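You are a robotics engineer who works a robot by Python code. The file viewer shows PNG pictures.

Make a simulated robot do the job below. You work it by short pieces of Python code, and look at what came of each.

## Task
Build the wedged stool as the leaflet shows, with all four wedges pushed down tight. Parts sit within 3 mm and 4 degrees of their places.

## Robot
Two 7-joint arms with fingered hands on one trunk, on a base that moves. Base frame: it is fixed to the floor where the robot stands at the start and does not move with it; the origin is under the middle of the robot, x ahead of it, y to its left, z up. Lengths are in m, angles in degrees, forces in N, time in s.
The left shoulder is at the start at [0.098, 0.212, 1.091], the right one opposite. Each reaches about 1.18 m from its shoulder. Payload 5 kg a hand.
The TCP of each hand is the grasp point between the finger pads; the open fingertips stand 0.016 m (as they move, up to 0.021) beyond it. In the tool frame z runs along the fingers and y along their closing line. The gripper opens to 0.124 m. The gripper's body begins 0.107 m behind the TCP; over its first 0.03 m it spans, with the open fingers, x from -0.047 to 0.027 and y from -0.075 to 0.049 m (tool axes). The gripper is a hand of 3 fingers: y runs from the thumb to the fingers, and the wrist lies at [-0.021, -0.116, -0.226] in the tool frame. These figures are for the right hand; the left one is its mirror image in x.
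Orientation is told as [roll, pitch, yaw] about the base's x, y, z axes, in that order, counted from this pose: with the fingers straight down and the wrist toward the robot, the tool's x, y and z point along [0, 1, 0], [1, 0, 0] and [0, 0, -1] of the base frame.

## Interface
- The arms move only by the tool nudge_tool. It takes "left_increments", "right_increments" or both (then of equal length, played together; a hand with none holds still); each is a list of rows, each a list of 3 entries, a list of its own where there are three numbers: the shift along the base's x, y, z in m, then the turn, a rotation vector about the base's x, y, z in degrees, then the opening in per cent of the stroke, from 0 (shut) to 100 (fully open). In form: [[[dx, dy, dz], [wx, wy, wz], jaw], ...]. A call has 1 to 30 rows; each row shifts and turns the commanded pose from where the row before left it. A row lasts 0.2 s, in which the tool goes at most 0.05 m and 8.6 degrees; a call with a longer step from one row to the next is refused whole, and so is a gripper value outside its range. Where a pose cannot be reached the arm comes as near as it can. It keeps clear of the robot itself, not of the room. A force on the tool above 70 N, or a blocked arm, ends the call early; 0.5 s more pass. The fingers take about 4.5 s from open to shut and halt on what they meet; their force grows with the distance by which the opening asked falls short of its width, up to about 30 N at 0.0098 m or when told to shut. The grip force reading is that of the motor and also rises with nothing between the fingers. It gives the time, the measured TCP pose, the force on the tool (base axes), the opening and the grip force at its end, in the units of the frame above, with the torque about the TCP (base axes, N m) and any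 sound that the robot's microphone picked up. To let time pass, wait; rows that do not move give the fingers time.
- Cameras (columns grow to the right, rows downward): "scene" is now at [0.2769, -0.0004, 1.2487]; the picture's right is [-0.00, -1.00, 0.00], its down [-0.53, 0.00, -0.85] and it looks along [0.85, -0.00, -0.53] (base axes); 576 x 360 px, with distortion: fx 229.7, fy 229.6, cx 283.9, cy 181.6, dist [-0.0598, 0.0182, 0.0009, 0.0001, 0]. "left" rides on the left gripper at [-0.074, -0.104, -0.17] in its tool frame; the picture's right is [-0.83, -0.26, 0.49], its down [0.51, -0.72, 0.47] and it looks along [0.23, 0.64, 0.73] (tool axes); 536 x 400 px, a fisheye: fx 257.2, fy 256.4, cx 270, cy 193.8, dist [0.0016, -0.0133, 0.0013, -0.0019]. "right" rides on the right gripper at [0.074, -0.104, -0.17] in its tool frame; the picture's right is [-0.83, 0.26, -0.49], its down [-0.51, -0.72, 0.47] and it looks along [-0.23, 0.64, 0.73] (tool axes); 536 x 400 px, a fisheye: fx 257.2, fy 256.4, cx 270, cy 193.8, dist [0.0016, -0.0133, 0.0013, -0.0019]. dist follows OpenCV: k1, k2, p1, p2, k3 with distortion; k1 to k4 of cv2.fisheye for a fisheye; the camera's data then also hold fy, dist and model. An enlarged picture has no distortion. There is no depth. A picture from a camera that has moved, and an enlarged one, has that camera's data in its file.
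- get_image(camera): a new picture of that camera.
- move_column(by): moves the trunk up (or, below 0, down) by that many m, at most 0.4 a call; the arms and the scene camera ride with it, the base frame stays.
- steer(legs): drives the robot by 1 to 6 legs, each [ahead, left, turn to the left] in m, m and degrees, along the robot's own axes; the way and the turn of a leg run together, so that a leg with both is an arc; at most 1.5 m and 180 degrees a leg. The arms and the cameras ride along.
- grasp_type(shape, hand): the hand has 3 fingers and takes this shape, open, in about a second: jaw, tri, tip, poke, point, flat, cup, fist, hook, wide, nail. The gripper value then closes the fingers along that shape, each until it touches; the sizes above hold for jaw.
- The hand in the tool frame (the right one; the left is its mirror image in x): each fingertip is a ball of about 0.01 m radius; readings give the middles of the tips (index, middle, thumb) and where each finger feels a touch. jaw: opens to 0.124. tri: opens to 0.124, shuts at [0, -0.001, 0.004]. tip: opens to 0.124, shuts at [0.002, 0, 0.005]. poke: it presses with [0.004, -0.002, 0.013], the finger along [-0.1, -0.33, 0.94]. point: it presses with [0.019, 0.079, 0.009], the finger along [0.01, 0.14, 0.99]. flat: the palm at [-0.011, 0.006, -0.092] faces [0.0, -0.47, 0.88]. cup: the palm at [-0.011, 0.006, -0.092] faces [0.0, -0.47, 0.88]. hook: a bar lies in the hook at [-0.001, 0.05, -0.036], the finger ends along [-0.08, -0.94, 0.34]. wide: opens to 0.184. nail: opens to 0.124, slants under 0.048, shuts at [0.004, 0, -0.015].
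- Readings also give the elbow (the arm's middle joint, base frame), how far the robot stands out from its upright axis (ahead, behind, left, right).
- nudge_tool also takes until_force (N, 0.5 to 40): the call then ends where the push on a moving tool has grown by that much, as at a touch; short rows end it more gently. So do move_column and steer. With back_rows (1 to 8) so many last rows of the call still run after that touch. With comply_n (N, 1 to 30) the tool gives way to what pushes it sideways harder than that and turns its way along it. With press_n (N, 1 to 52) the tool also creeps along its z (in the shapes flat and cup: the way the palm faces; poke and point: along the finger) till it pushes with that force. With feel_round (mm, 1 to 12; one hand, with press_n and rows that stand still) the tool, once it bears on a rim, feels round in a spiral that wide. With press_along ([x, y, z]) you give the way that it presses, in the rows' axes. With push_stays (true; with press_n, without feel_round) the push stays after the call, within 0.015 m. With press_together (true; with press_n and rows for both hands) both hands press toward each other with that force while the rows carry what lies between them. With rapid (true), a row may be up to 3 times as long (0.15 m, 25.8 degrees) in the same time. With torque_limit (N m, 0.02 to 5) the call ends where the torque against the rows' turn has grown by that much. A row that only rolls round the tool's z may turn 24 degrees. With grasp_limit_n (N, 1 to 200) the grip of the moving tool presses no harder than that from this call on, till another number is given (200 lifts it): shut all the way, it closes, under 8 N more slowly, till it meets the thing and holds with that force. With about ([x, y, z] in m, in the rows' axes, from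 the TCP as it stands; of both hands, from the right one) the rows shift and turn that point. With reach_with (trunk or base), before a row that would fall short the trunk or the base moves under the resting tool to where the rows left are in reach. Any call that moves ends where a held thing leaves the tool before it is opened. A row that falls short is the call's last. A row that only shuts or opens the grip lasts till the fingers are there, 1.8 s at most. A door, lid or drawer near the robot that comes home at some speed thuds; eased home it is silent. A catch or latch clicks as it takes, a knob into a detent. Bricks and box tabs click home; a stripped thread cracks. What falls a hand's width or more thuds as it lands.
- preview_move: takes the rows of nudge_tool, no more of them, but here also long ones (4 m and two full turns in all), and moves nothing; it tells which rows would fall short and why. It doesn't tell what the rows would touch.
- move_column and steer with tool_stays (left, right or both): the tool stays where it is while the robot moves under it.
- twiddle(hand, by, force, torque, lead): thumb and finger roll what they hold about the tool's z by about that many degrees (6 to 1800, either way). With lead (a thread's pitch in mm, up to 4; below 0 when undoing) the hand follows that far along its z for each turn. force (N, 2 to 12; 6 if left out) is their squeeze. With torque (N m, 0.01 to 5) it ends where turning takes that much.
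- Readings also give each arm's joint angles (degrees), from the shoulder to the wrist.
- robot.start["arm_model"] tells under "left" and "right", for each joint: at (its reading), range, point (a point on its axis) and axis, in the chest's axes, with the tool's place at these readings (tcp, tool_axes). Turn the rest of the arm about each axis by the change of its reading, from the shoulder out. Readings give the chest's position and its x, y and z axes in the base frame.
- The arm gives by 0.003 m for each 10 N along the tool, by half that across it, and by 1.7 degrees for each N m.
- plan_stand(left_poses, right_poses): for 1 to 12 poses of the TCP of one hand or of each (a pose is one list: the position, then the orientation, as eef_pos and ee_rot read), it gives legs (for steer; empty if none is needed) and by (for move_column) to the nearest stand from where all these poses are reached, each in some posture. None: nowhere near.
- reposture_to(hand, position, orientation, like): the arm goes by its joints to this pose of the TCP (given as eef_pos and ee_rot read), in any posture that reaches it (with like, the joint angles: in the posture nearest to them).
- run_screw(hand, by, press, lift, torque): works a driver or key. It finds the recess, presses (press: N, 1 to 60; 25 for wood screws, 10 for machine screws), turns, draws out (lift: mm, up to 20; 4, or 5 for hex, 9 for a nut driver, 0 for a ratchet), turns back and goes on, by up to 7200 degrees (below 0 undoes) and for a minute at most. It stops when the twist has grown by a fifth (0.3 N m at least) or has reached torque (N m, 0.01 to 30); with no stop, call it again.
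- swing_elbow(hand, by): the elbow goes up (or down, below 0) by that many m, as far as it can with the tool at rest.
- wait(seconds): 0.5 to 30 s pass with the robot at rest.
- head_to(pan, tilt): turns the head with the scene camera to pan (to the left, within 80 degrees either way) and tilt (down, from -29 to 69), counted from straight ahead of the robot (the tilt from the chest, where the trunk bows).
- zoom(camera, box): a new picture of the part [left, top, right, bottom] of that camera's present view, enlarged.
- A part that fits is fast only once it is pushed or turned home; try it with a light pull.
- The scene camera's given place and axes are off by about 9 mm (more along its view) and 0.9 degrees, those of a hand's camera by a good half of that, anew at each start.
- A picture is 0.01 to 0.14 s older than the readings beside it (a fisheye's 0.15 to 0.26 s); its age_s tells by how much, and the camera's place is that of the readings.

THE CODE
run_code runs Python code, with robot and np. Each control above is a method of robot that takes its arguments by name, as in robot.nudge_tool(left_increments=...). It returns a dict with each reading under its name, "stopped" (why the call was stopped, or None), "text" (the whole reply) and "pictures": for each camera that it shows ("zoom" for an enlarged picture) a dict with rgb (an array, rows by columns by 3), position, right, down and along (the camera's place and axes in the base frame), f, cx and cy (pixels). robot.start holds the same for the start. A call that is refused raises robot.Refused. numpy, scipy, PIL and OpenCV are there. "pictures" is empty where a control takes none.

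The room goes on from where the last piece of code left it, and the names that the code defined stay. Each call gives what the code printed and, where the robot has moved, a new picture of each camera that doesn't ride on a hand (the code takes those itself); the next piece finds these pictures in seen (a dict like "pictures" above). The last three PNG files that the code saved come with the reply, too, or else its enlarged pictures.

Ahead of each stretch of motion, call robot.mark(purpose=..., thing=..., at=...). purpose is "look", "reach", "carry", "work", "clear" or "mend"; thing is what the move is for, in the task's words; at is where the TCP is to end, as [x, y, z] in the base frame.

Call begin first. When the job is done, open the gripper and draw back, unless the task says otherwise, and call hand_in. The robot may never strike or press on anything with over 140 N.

Request:
begin()

```text
The code runs in /workdir/runs/start0.
time_s: 0.0
left_eef_pos: [0.6045, 0.2798, 1.1229]
left_ee_rot: [0.0, 0.0, 0.0]
left_contact_force: [0.8, 0.7, -0.1]
left_moment: [0.04, -0.04, -0.04]
left_finger_gap: 0.1237
left_gripper_force: 0.0
left_shape: jaw
left_fingertips: [[-0.0089, 0.071, 0.0045], [0.0151, 0.0711, 0.0046], [-0.0002, -0.072, 0.0016]]
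left_joint angles: [109.4, 56.1, -29.1, 127.0, 74.5, -115.2, 52.3]
left_elbow: [0.3771, 0.6023, 1.0434]
right_eef_pos: [0.6102, -0.3275, 1.1872]
right_ee_rot: [0.1, 0.1, 0.0]
right_contact_force: [-0.5, 0.9, 0.6]
right_moment: [0.0, 0.03, 0.01]
right_finger_gap: 0.1236
right_gripper_force: 0.0
right_shape: jaw
right_fingertips: [[0.0092, 0.0709, 0.0045], [-0.0156, 0.071, 0.0051], [-0.0002, -0.0719, 0.0017]]
right_joint angles: [118.0, 59.4, -31.6, 119.2, -101.2, 115.1, -133.9]
right_elbow: [0.3579, -0.6143, 1.0827]
trunk travel left (down, up): [-0.28, 0.284]
robot x, y, heading: [0.0039, -0.0027, -0.1]
stands out: [0.705, 0.297, 0.695, 0.71]
chest position: [0.0819, -0.0003, 1.103]
chest axes: [[0.8097, 0.0, -0.5868], [0.0, 1.0, 0.0], [0.5868, 0.0, 0.8097]]
head pan, tilt: [-0.2, 32.1]
at 0 s; pictures: scene
```

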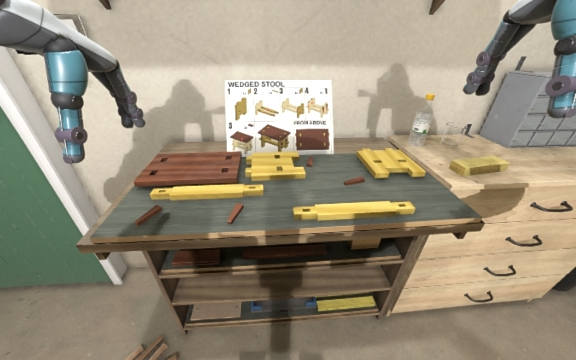

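```python
from PIL import Image
import json
def save(p,name):
    Image.fromarray(p['rgb'] if isinstance(p,dict) else p).save(name)
print(robot.start.keys())
print({k:v for k,v in robot.start['pictures']['scene'].items() if k!='rgb'})
z=robot.zoom(camera='scene',box=[220,75,340,160]); save(z['pictures']['zoom'],'leaf.png')
print(z['text']); print({k:v for k,v in z['pictures']['zoom'].items() if k!='rgb'}, z['pictures']['zoom']['rgb'].shape)
z=robot.zoom(camera='scene',box=[120,135,290,240]); save(z['pictures']['zoom'],'a.png')
z=robot.zoom(camera='scene',box=[270,135,440,240]); save(z['pictures']['zoom'],'b.png')
print(robot.start['arm_model'])
```

```text
dict_keys(['stopped', 'text', 'time_s', 'left_eef_pos', 'left_ee_rot', 'left_contact_force', 'left_moment', 'left_finger_gap', 'left_gripper_force', 'left_shape', 'left_fingertips', 'left_joint angles', 'left_elbow', 'right_eef_pos', 'right_ee_rot', 'right_contact_force', 'right_moment', 'right_finger_gap', 'right_gripper_force', 'right_shape', 'right_fingertips', 'right_joint angles', 'right_elbow', 'trunk travel left (down, up)', 'robot x, y, heading', 'stands out', 'chest position', 'chest axes', 'head pan, tilt', 'pictures', 'arm_model'])
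{'position': array([ 2.7690e-01, -4.0000e-04,  1.2487e+00]), 'right': array([-0.0042, -1.    ,  0.    ]), 'down': array([-0.5315,  0.0022, -0.847 ]), 'along': array([ 0.847 , -0.0035, -0.5315]), 'f': 229.7, 'cx': 283.9, 'cy': 181.6, 'fy': 229.6, 'dist': array([-0.0598,  0.0182,  0.0009,  0.0001,  0.    ]), 'model': 'radial', 'age_s': 0.048}
4.12 times; it has an f, cx and cy of its own
{'position': array([ 2.7690e-01, -4.0000e-04,  1.2487e+00]), 'right': array([-0.0042, -1.    ,  0.    ]), 'down': array([-0.5315,  0.0022, -0.847 ]), 'along': array([ 0.847 , -0.0035, -0.5315]), 'f': 947.0, 'cx': 304.4, 'cy': 447.6, 'age_s': 0.048} (358, 576, 3)
{'left': {'at': [109.37, 56.1, -29.08, 126.97, 74.52, -115.17, 52.27], 'range': [[-66.0, 170.0], [-23.0, 147.0], [-147.0, 147.0], [2.0, 144.0], [-164.0, 164.0], [-115.0, 115.0], [-172.0, 172.0]], 'point': [[0.02, 0.1279, 0.0], [0.02, 0.2117, 0.0], [0.0955, 0.3308, 0.0265], [0.275, 0.5991, 0.1229], [0.2576, 0.5159, 0.2414], [0.1843, 0.3009, 0.4379], [0.2369, 0.3009, 0.4217]], 'axis': [[0.0, -1.0, 0.0], [-0.3316, 0.0, 0.9434], [-0.5262, -0.83, -0.185], [0.8455, -0.4874, -0.218], [0.2439, 0.7158, -0.6544], [-0.2321, -0.6121, -0.756], [-0.956, 0.0, 0.2935]], 'slides': [False, False, False, False, False, False, False], 'tcp': [0.4104, 0.2796, 0.3232], 'tool_axes': [[-0.0001, 1.0, -0.0001], [0.8097, 0.0001, 0.5868], [0.5868, 0.0, -0.8097]]}, 'right': {'at': [118.01, 59.4, -31.59, 119.25, -101.18, 115.09, -133.85], 'range': [[-66.0, 170.0], [-23.0, 147.0], [-147.0, 147.0], [2.0, 144.0], [-164.0, 164.0], [-115.0, 115.0], [-172.0, 172.0]], 'point': [[0.02, -0.128, 0.0], [0.02, -0.2117, 0.0], [0.0845, -0.3353, 0.0343], [0.2349, -0.614, 0.1489], [0.2177, -0.5439, 0.2757], [0.1513, -0.3478, 0.4931], [0.2039, -0.3478, 0.477]], 'axis': [[0.0, -1.0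, 0.0], [0.4696, 0.0, -0.8829], [0.4494, -0.8608, 0.239], [-0.8933, -0.4335, 0.1182], [-0.2212, 0.6532, 0.7241], [-0.2105, 0.693, -0.6895], [0.9562, -0.0008, -0.2928]], 'slides': [False, False, False, False, False, False, False], 'tcp': [0.3775, -0.3266, 0.3786], 'tool_axes': [[0.0009, 1.0, 0.0001], [0.8093, -0.0008, 0.5874], [0.5874, -0.0005, -0.8093]]}}
at 0 s; pictures: leaf.png, a.png, b.png
```

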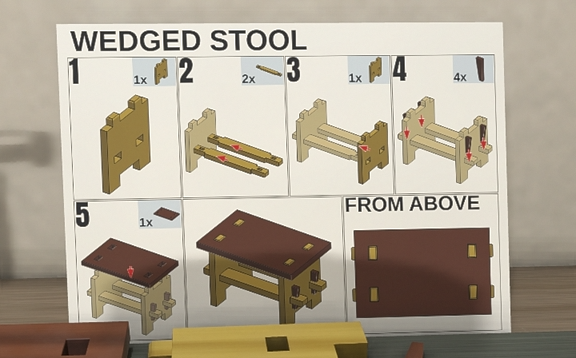

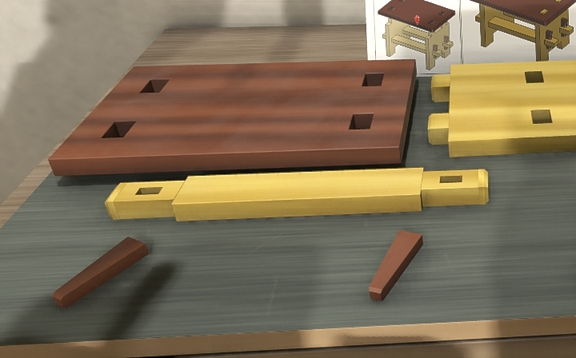

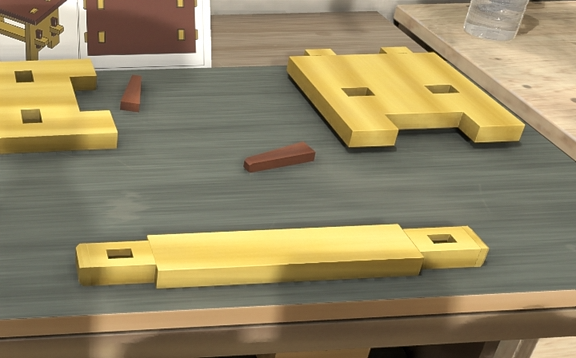

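```python
def zz(box,name,cam='scene',scale=2):
    z=robot.zoom(camera=cam,box=box); p=z['pictures']['zoom']
    im=Image.fromarray(p['rgb']); im=im.resize((im.width*scale,im.height*scale),Image.BICUBIC); im.save(name); return p
zz([224,85,280,122],'l1.png');zz([278,85,334,122],'l2.png');zz([226,117,332,156],'l3.png')
```

```text
at 0 s; pictures: l1.png, l2.png, l3.png
```

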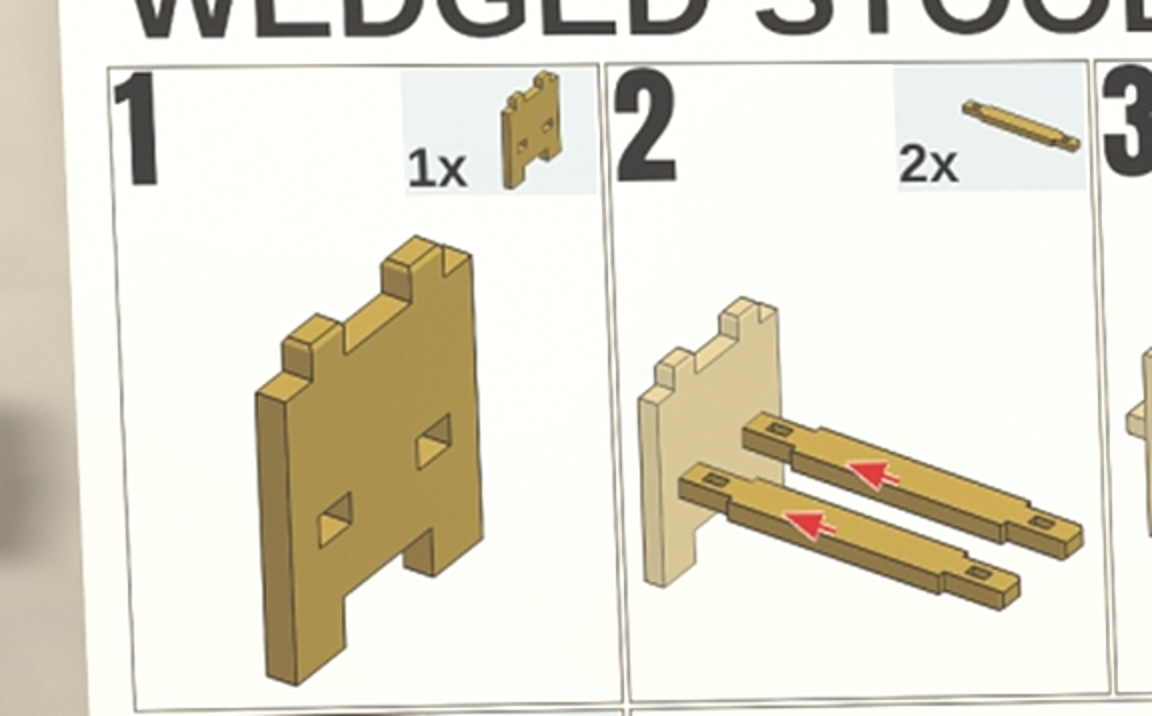

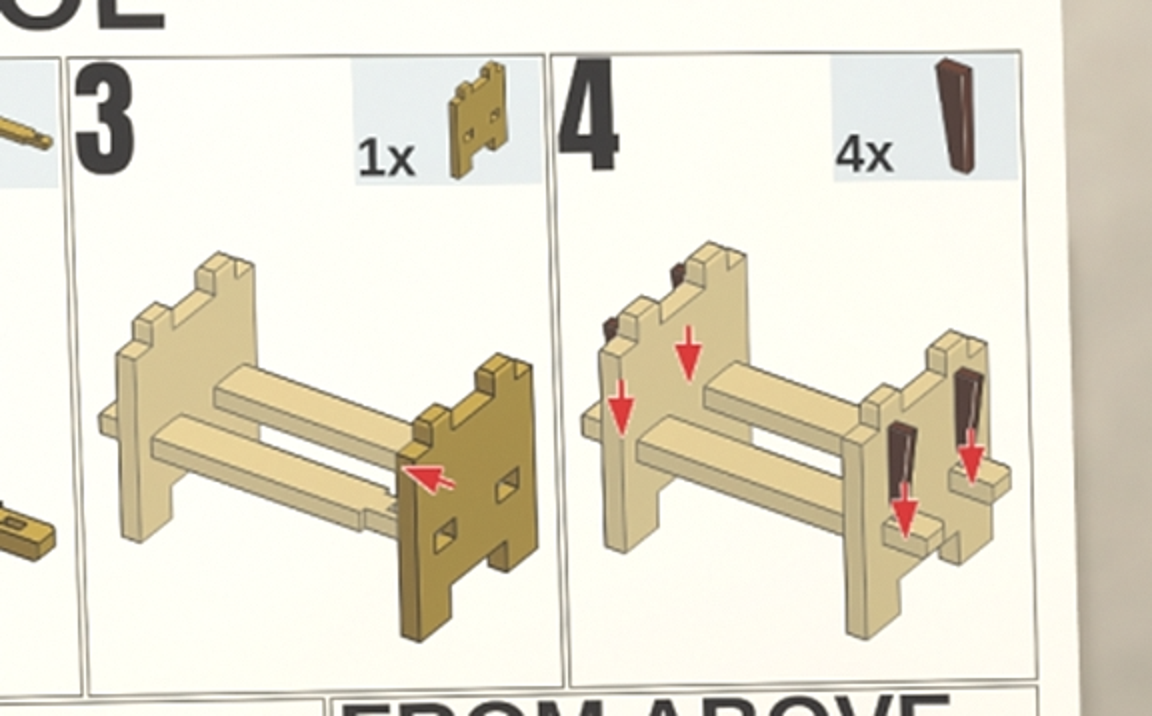

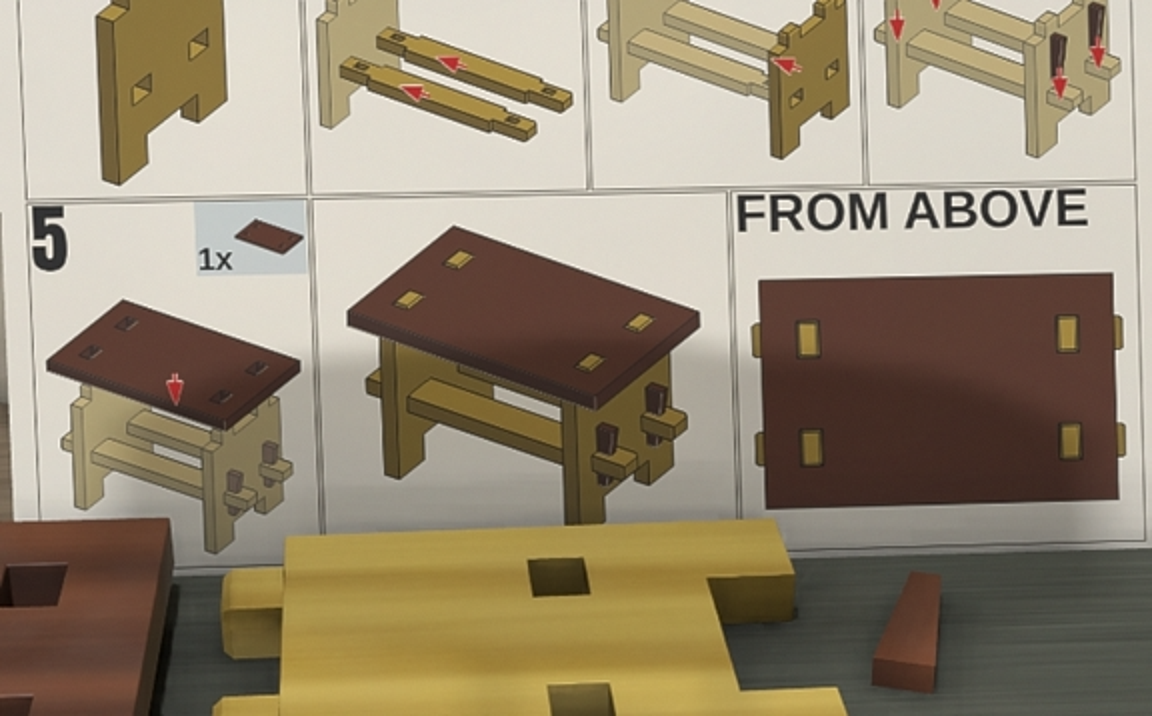

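```python
def gi(cam,name=None,scale=2):
    r=robot.get_image(camera=cam); p=r['pictures'][cam]
    if name:
        im=Image.fromarray(p['rgb']); im=im.resize((im.width*scale,im.height*scale),Image.BICUBIC); im.save(name)
    return p
L0=gi('left','L0.png');R0=gi('right','R0.png');S0=gi('scene','S0.png')
for p in (L0,R0): print({k:v for k,v in p.items() if k!='rgb'})
```

```text
{'position': array([0.5004, 0.2059, 1.2947]), 'right': array([-0.262 , -0.83  , -0.4924]), 'down': array([-0.721 ,  0.5075, -0.4718]), 'along': array([ 0.6415,  0.2314, -0.7315]), 'f': 257.2, 'cx': 270.0, 'cy': 193.8, 'fy': 256.4, 'dist': array([ 0.0016, -0.0133,  0.0013, -0.0019]), 'model': 'fisheye', 'age_s': 0.248}
{'position': array([ 0.5067, -0.2524,  1.3595]), 'right': array([ 0.2605, -0.8292,  0.4946]), 'down': array([-0.7211, -0.5078, -0.4714]), 'along': array([ 0.6419, -0.2339, -0.7301]), 'f': 257.2, 'cx': 270.0, 'cy': 193.8, 'fy': 256.4, 'dist': array([ 0.0016, -0.0133,  0.0013, -0.0019]), 'model': 'fisheye', 'age_s': 0.249}
at 0 s; pictures: L0.png, R0.png, S0.png
```

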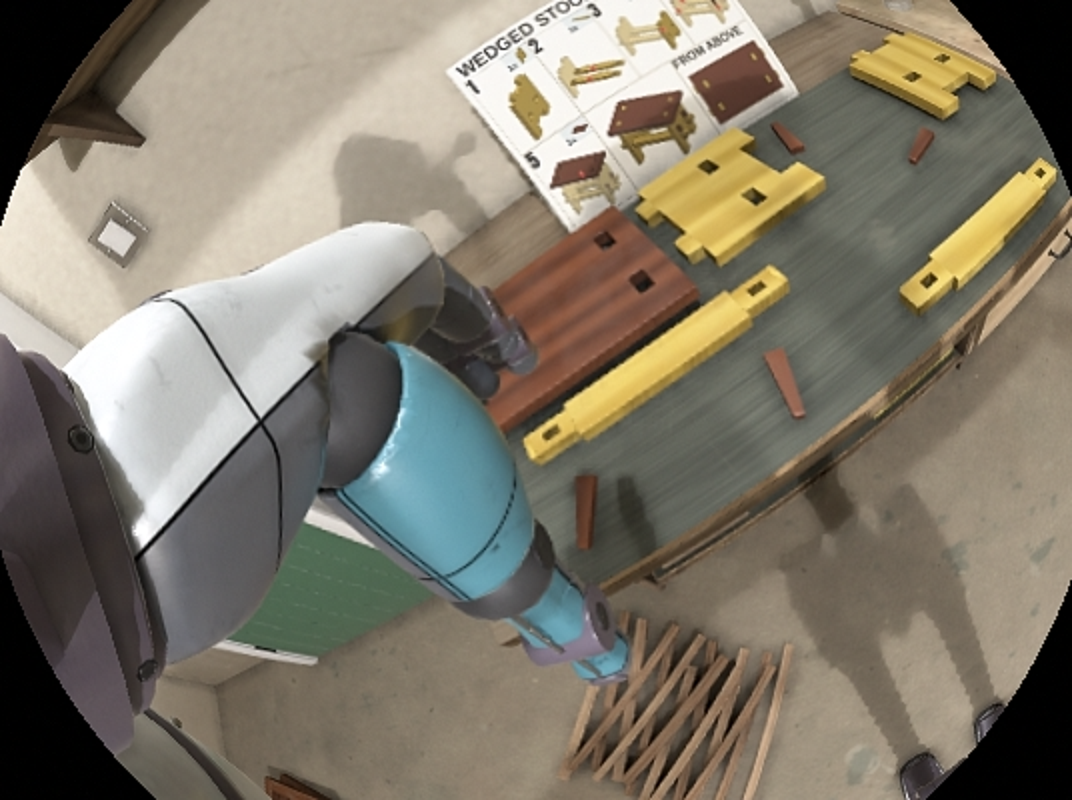

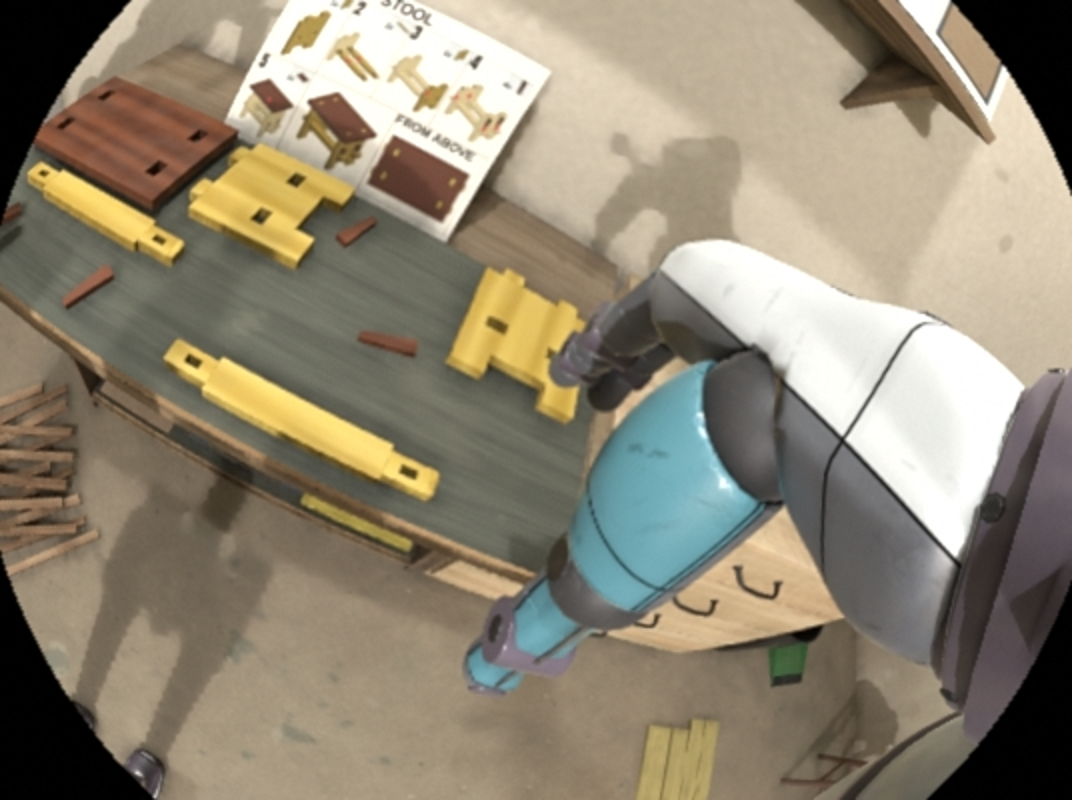

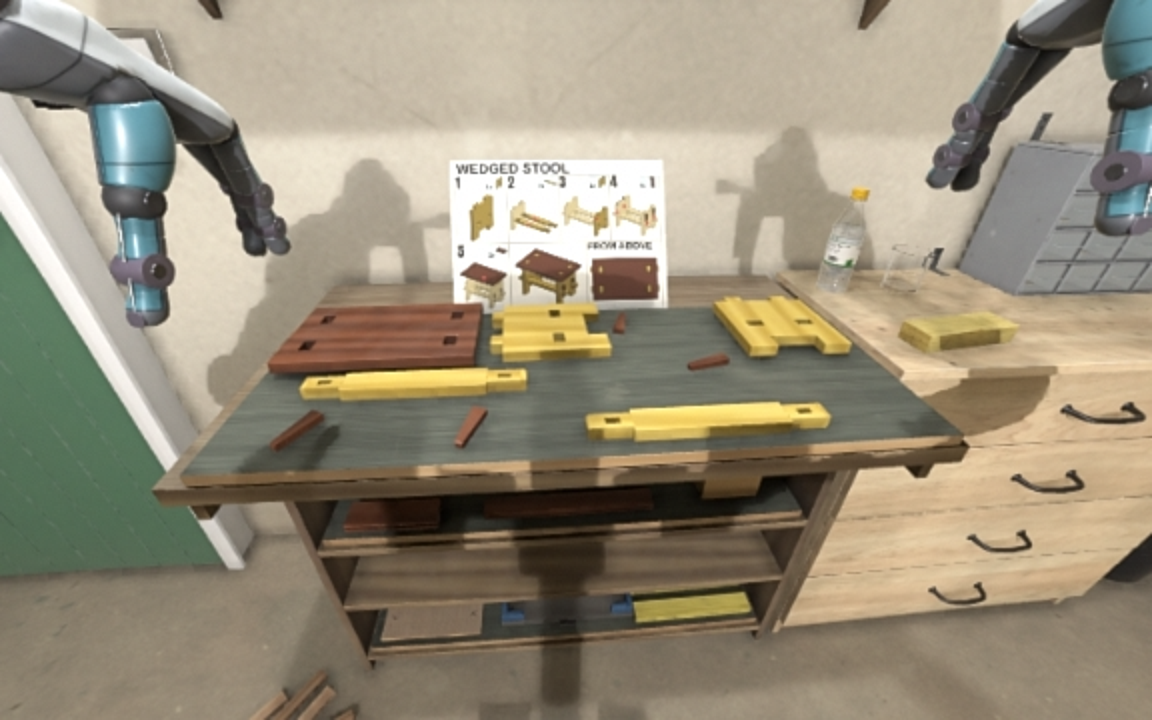

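```python
Z={}
Z['s_seat']=zz([130,135,250,205],'a.png')
Z['s_sideA']=zz([236,135,332,195],'b.png')
Z['s_sideB']=zz([336,135,432,195],'c.png')
```

```text
at 0 s; pictures: a.png, b.png, c.png
```

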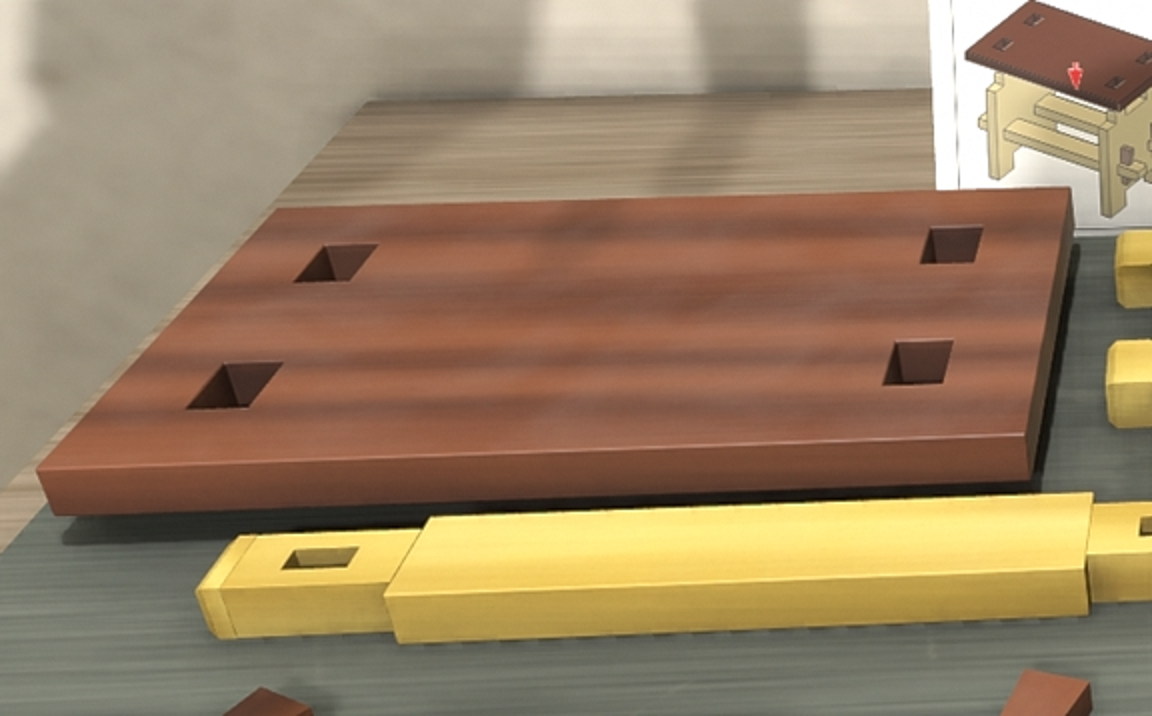

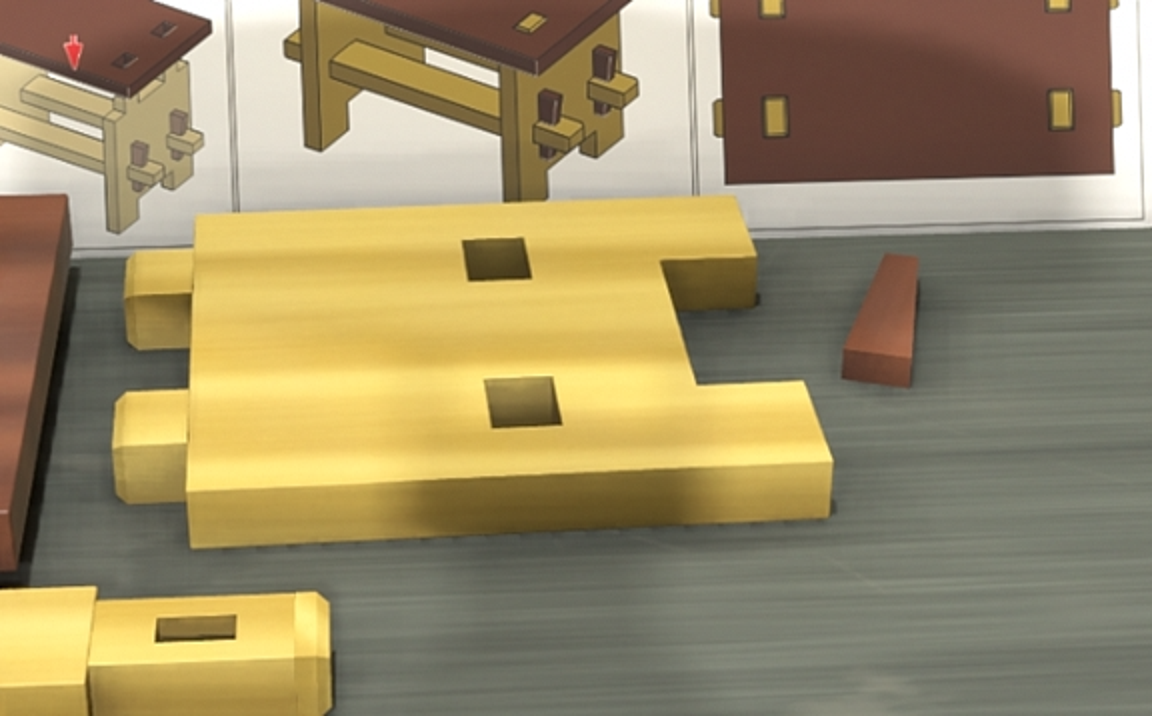

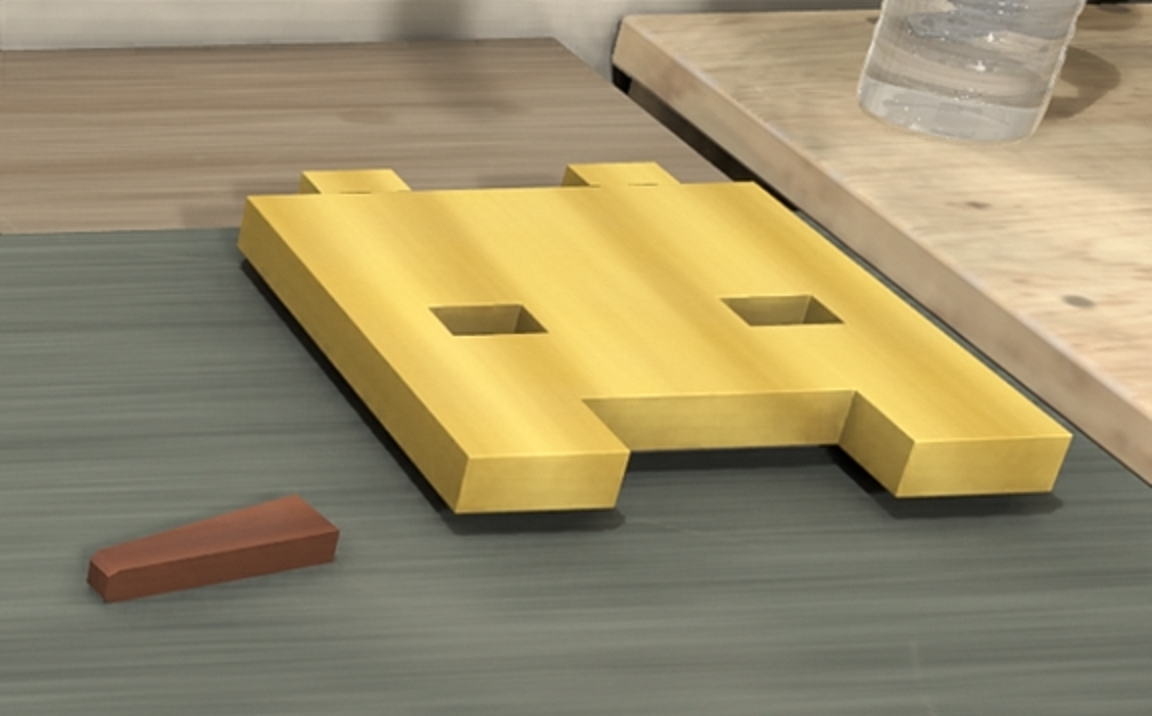

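```python
Z['s_rail1L']=zz([128,172,224,232],'a.png')
Z['s_rail1R']=zz([216,172,312,232],'b.png')
Z['s_rail2']=zz([288,172,420,240],'c.png')
```

```text
at 0 s; pictures: a.png, b.png, c.png
```

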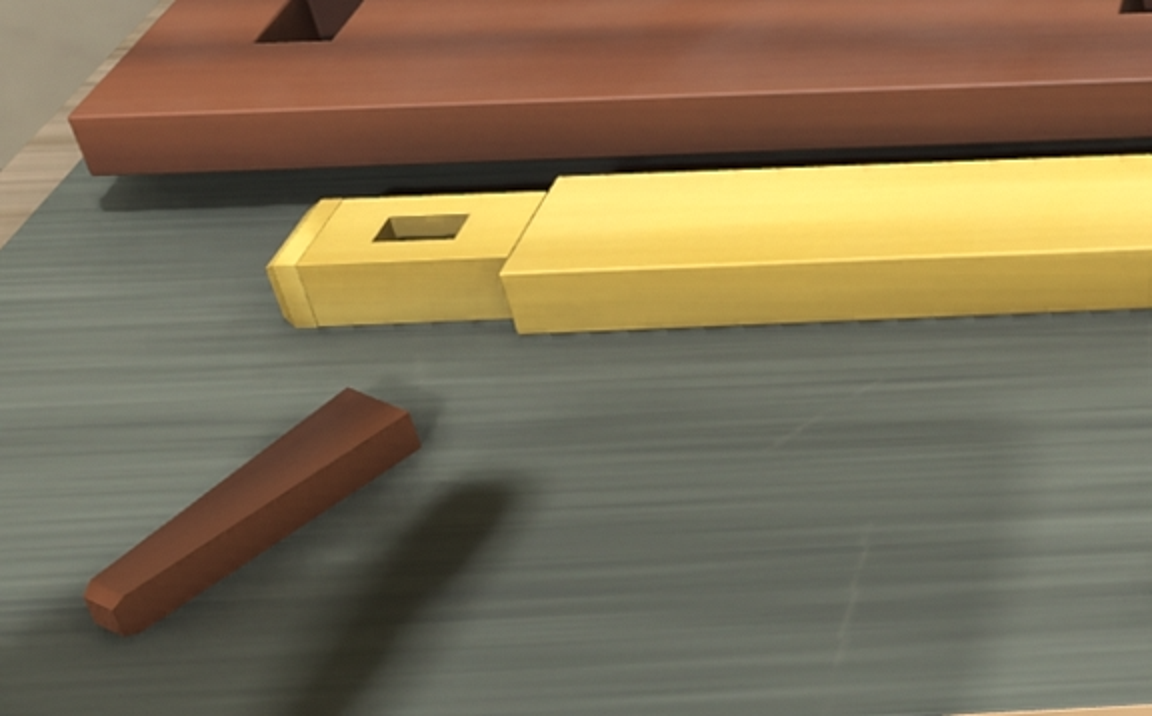

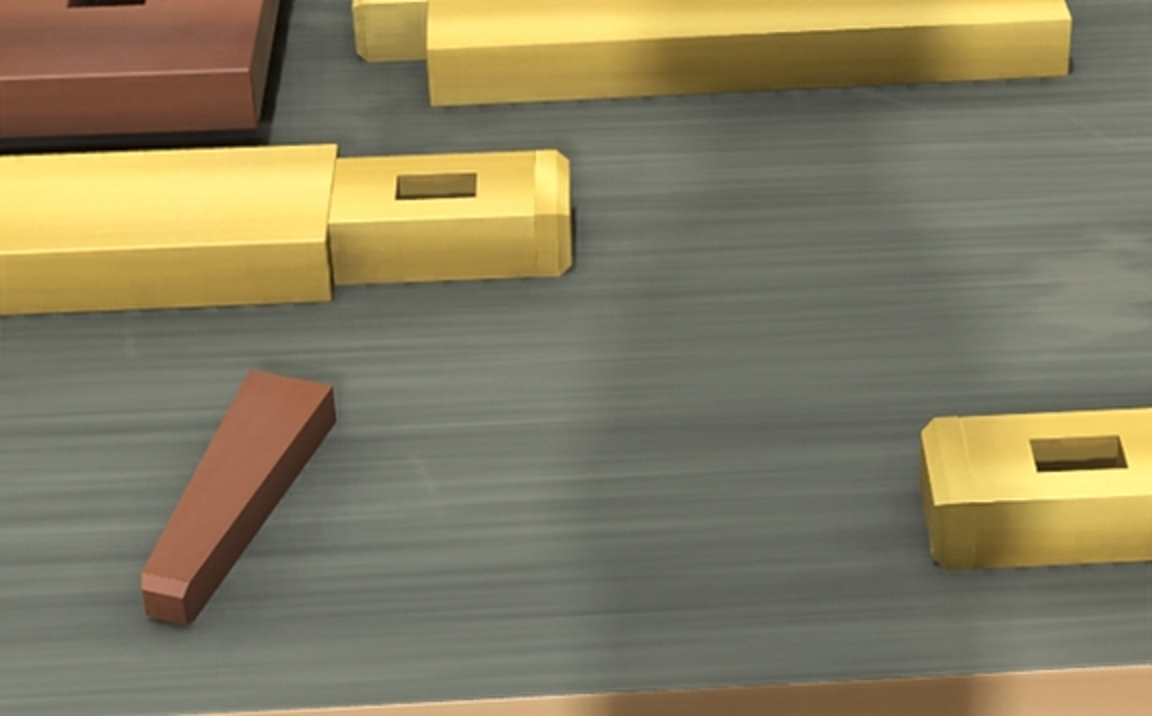

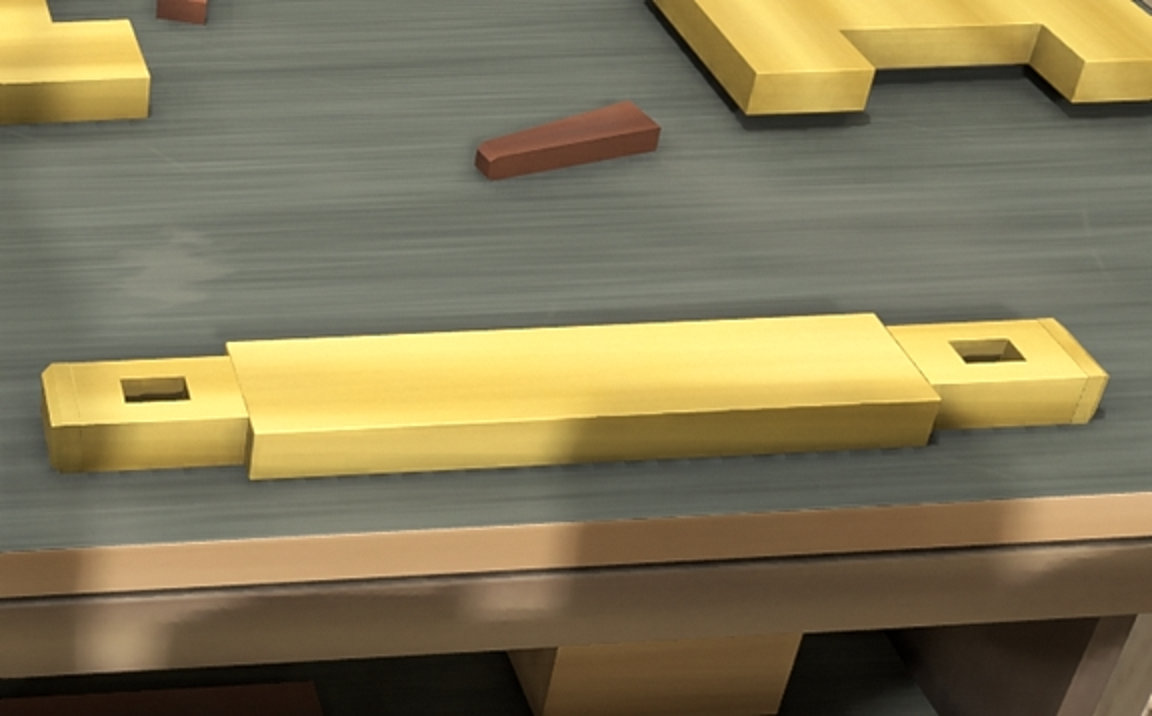

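```python
Z['l_sideA']=zz([305,50,425,140],'a.png','left')
Z['l_rail1']=zz([255,120,410,245],'b.png','left')
Z['l_seat']=zz([240,95,370,200],'c.png','left')
```

```text
at 0 s; pictures: a.png, b.png, c.png
```

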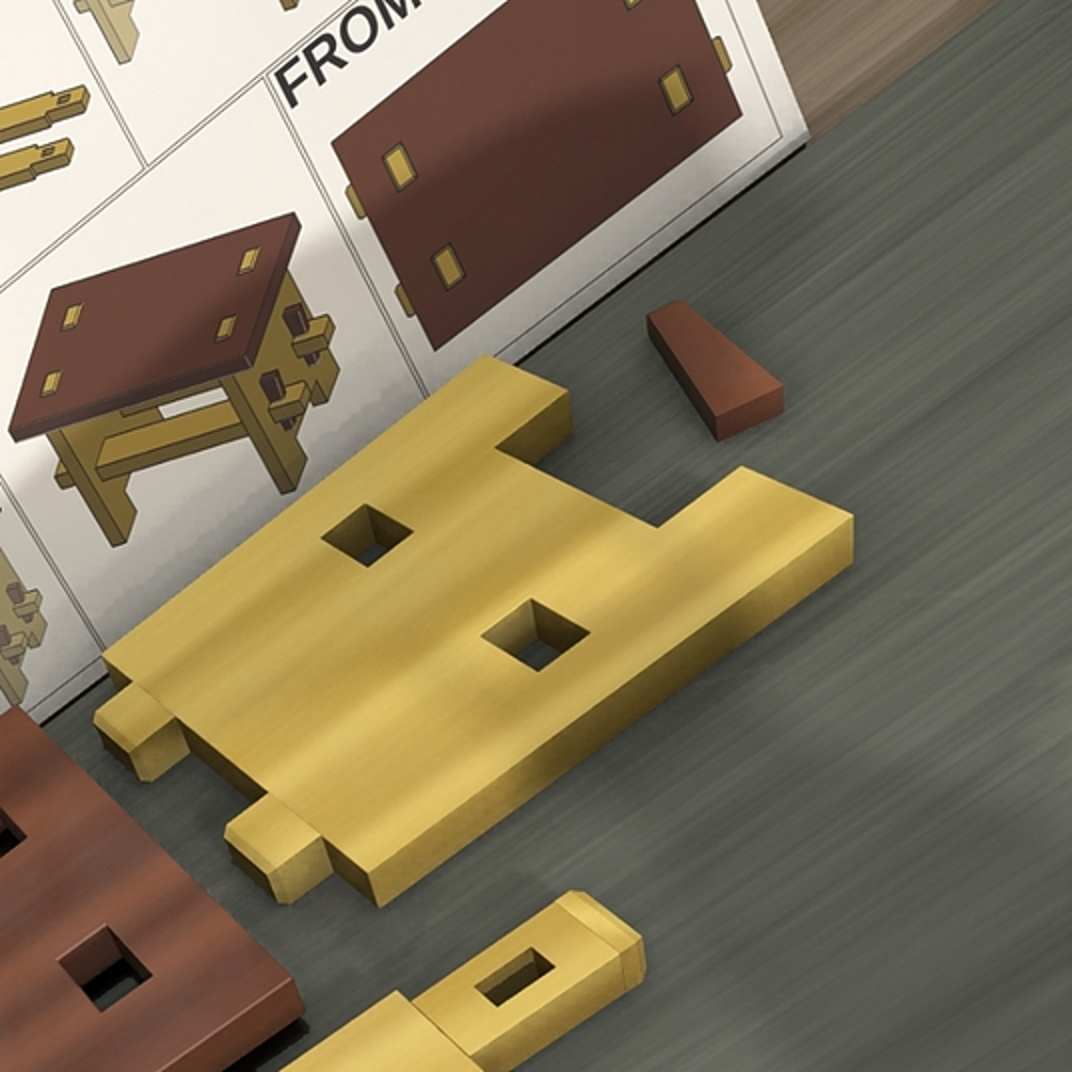

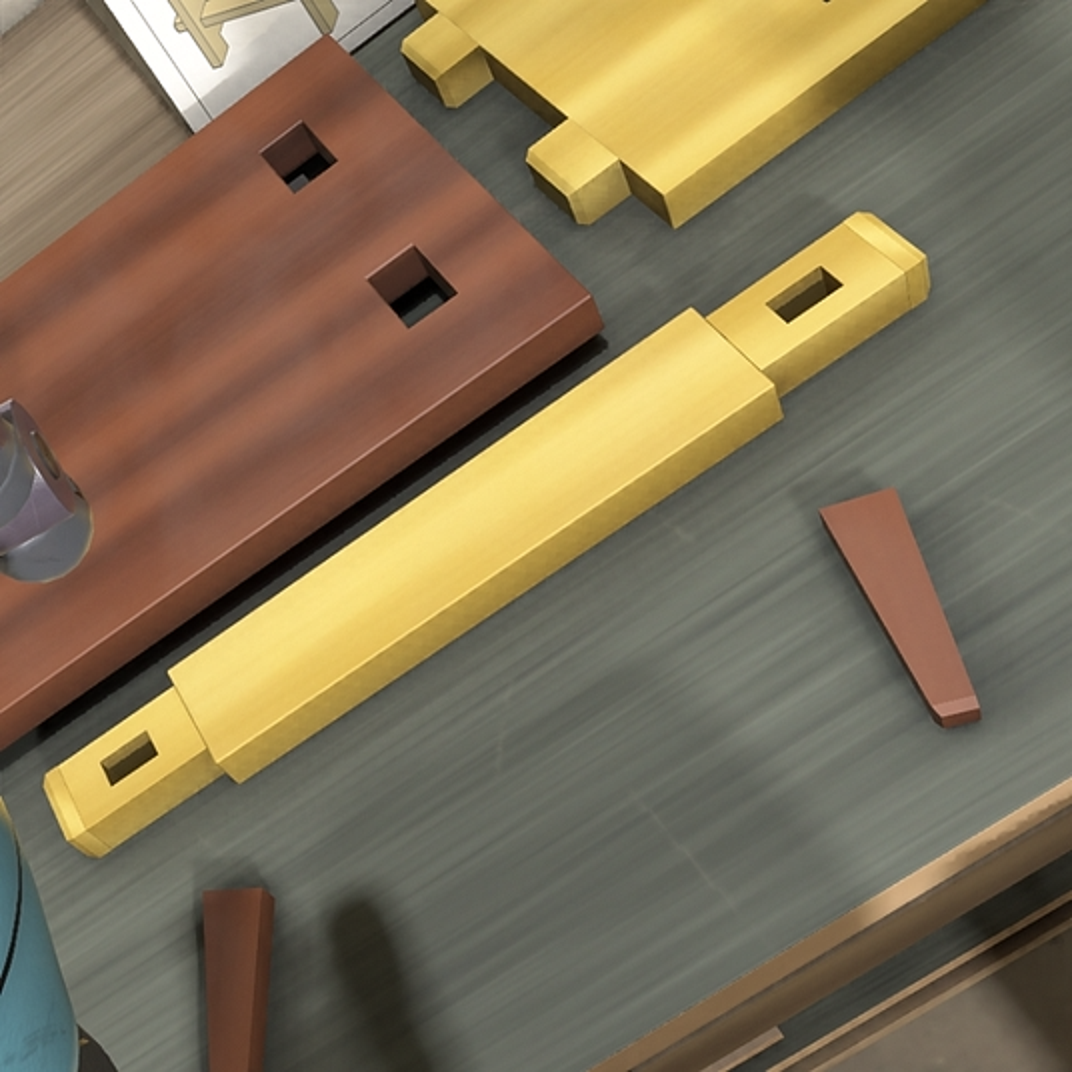

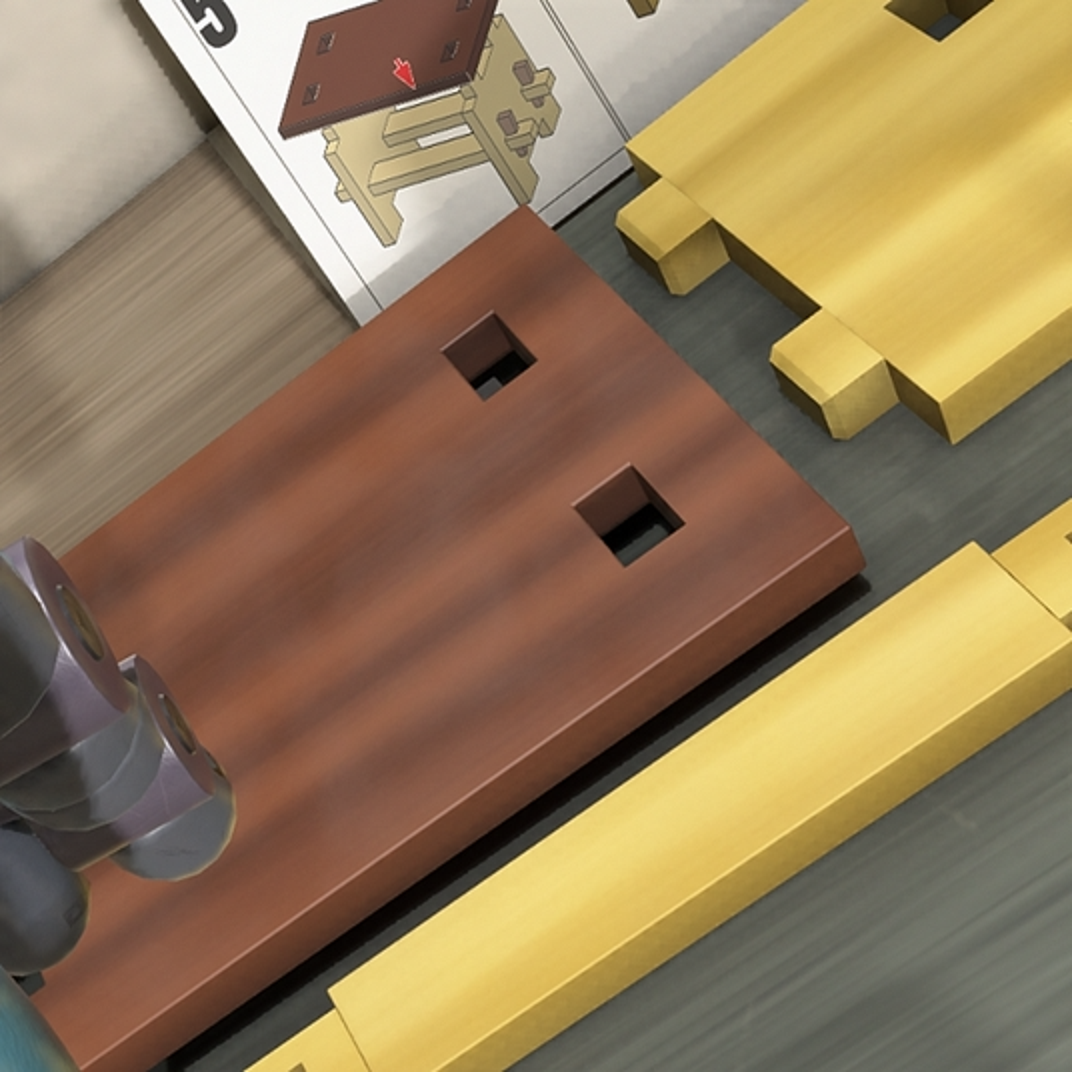

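```python
Z['r_sideA']=zz([85,60,195,140],'a.png','right')
Z['r_rail2']=zz([75,160,225,260],'b.png','right')
Z['r_sideB']=zz([170,120,310,220],'c.png','right')
```

```text
at 0 s; pictures: a.png, b.png, c.png
```

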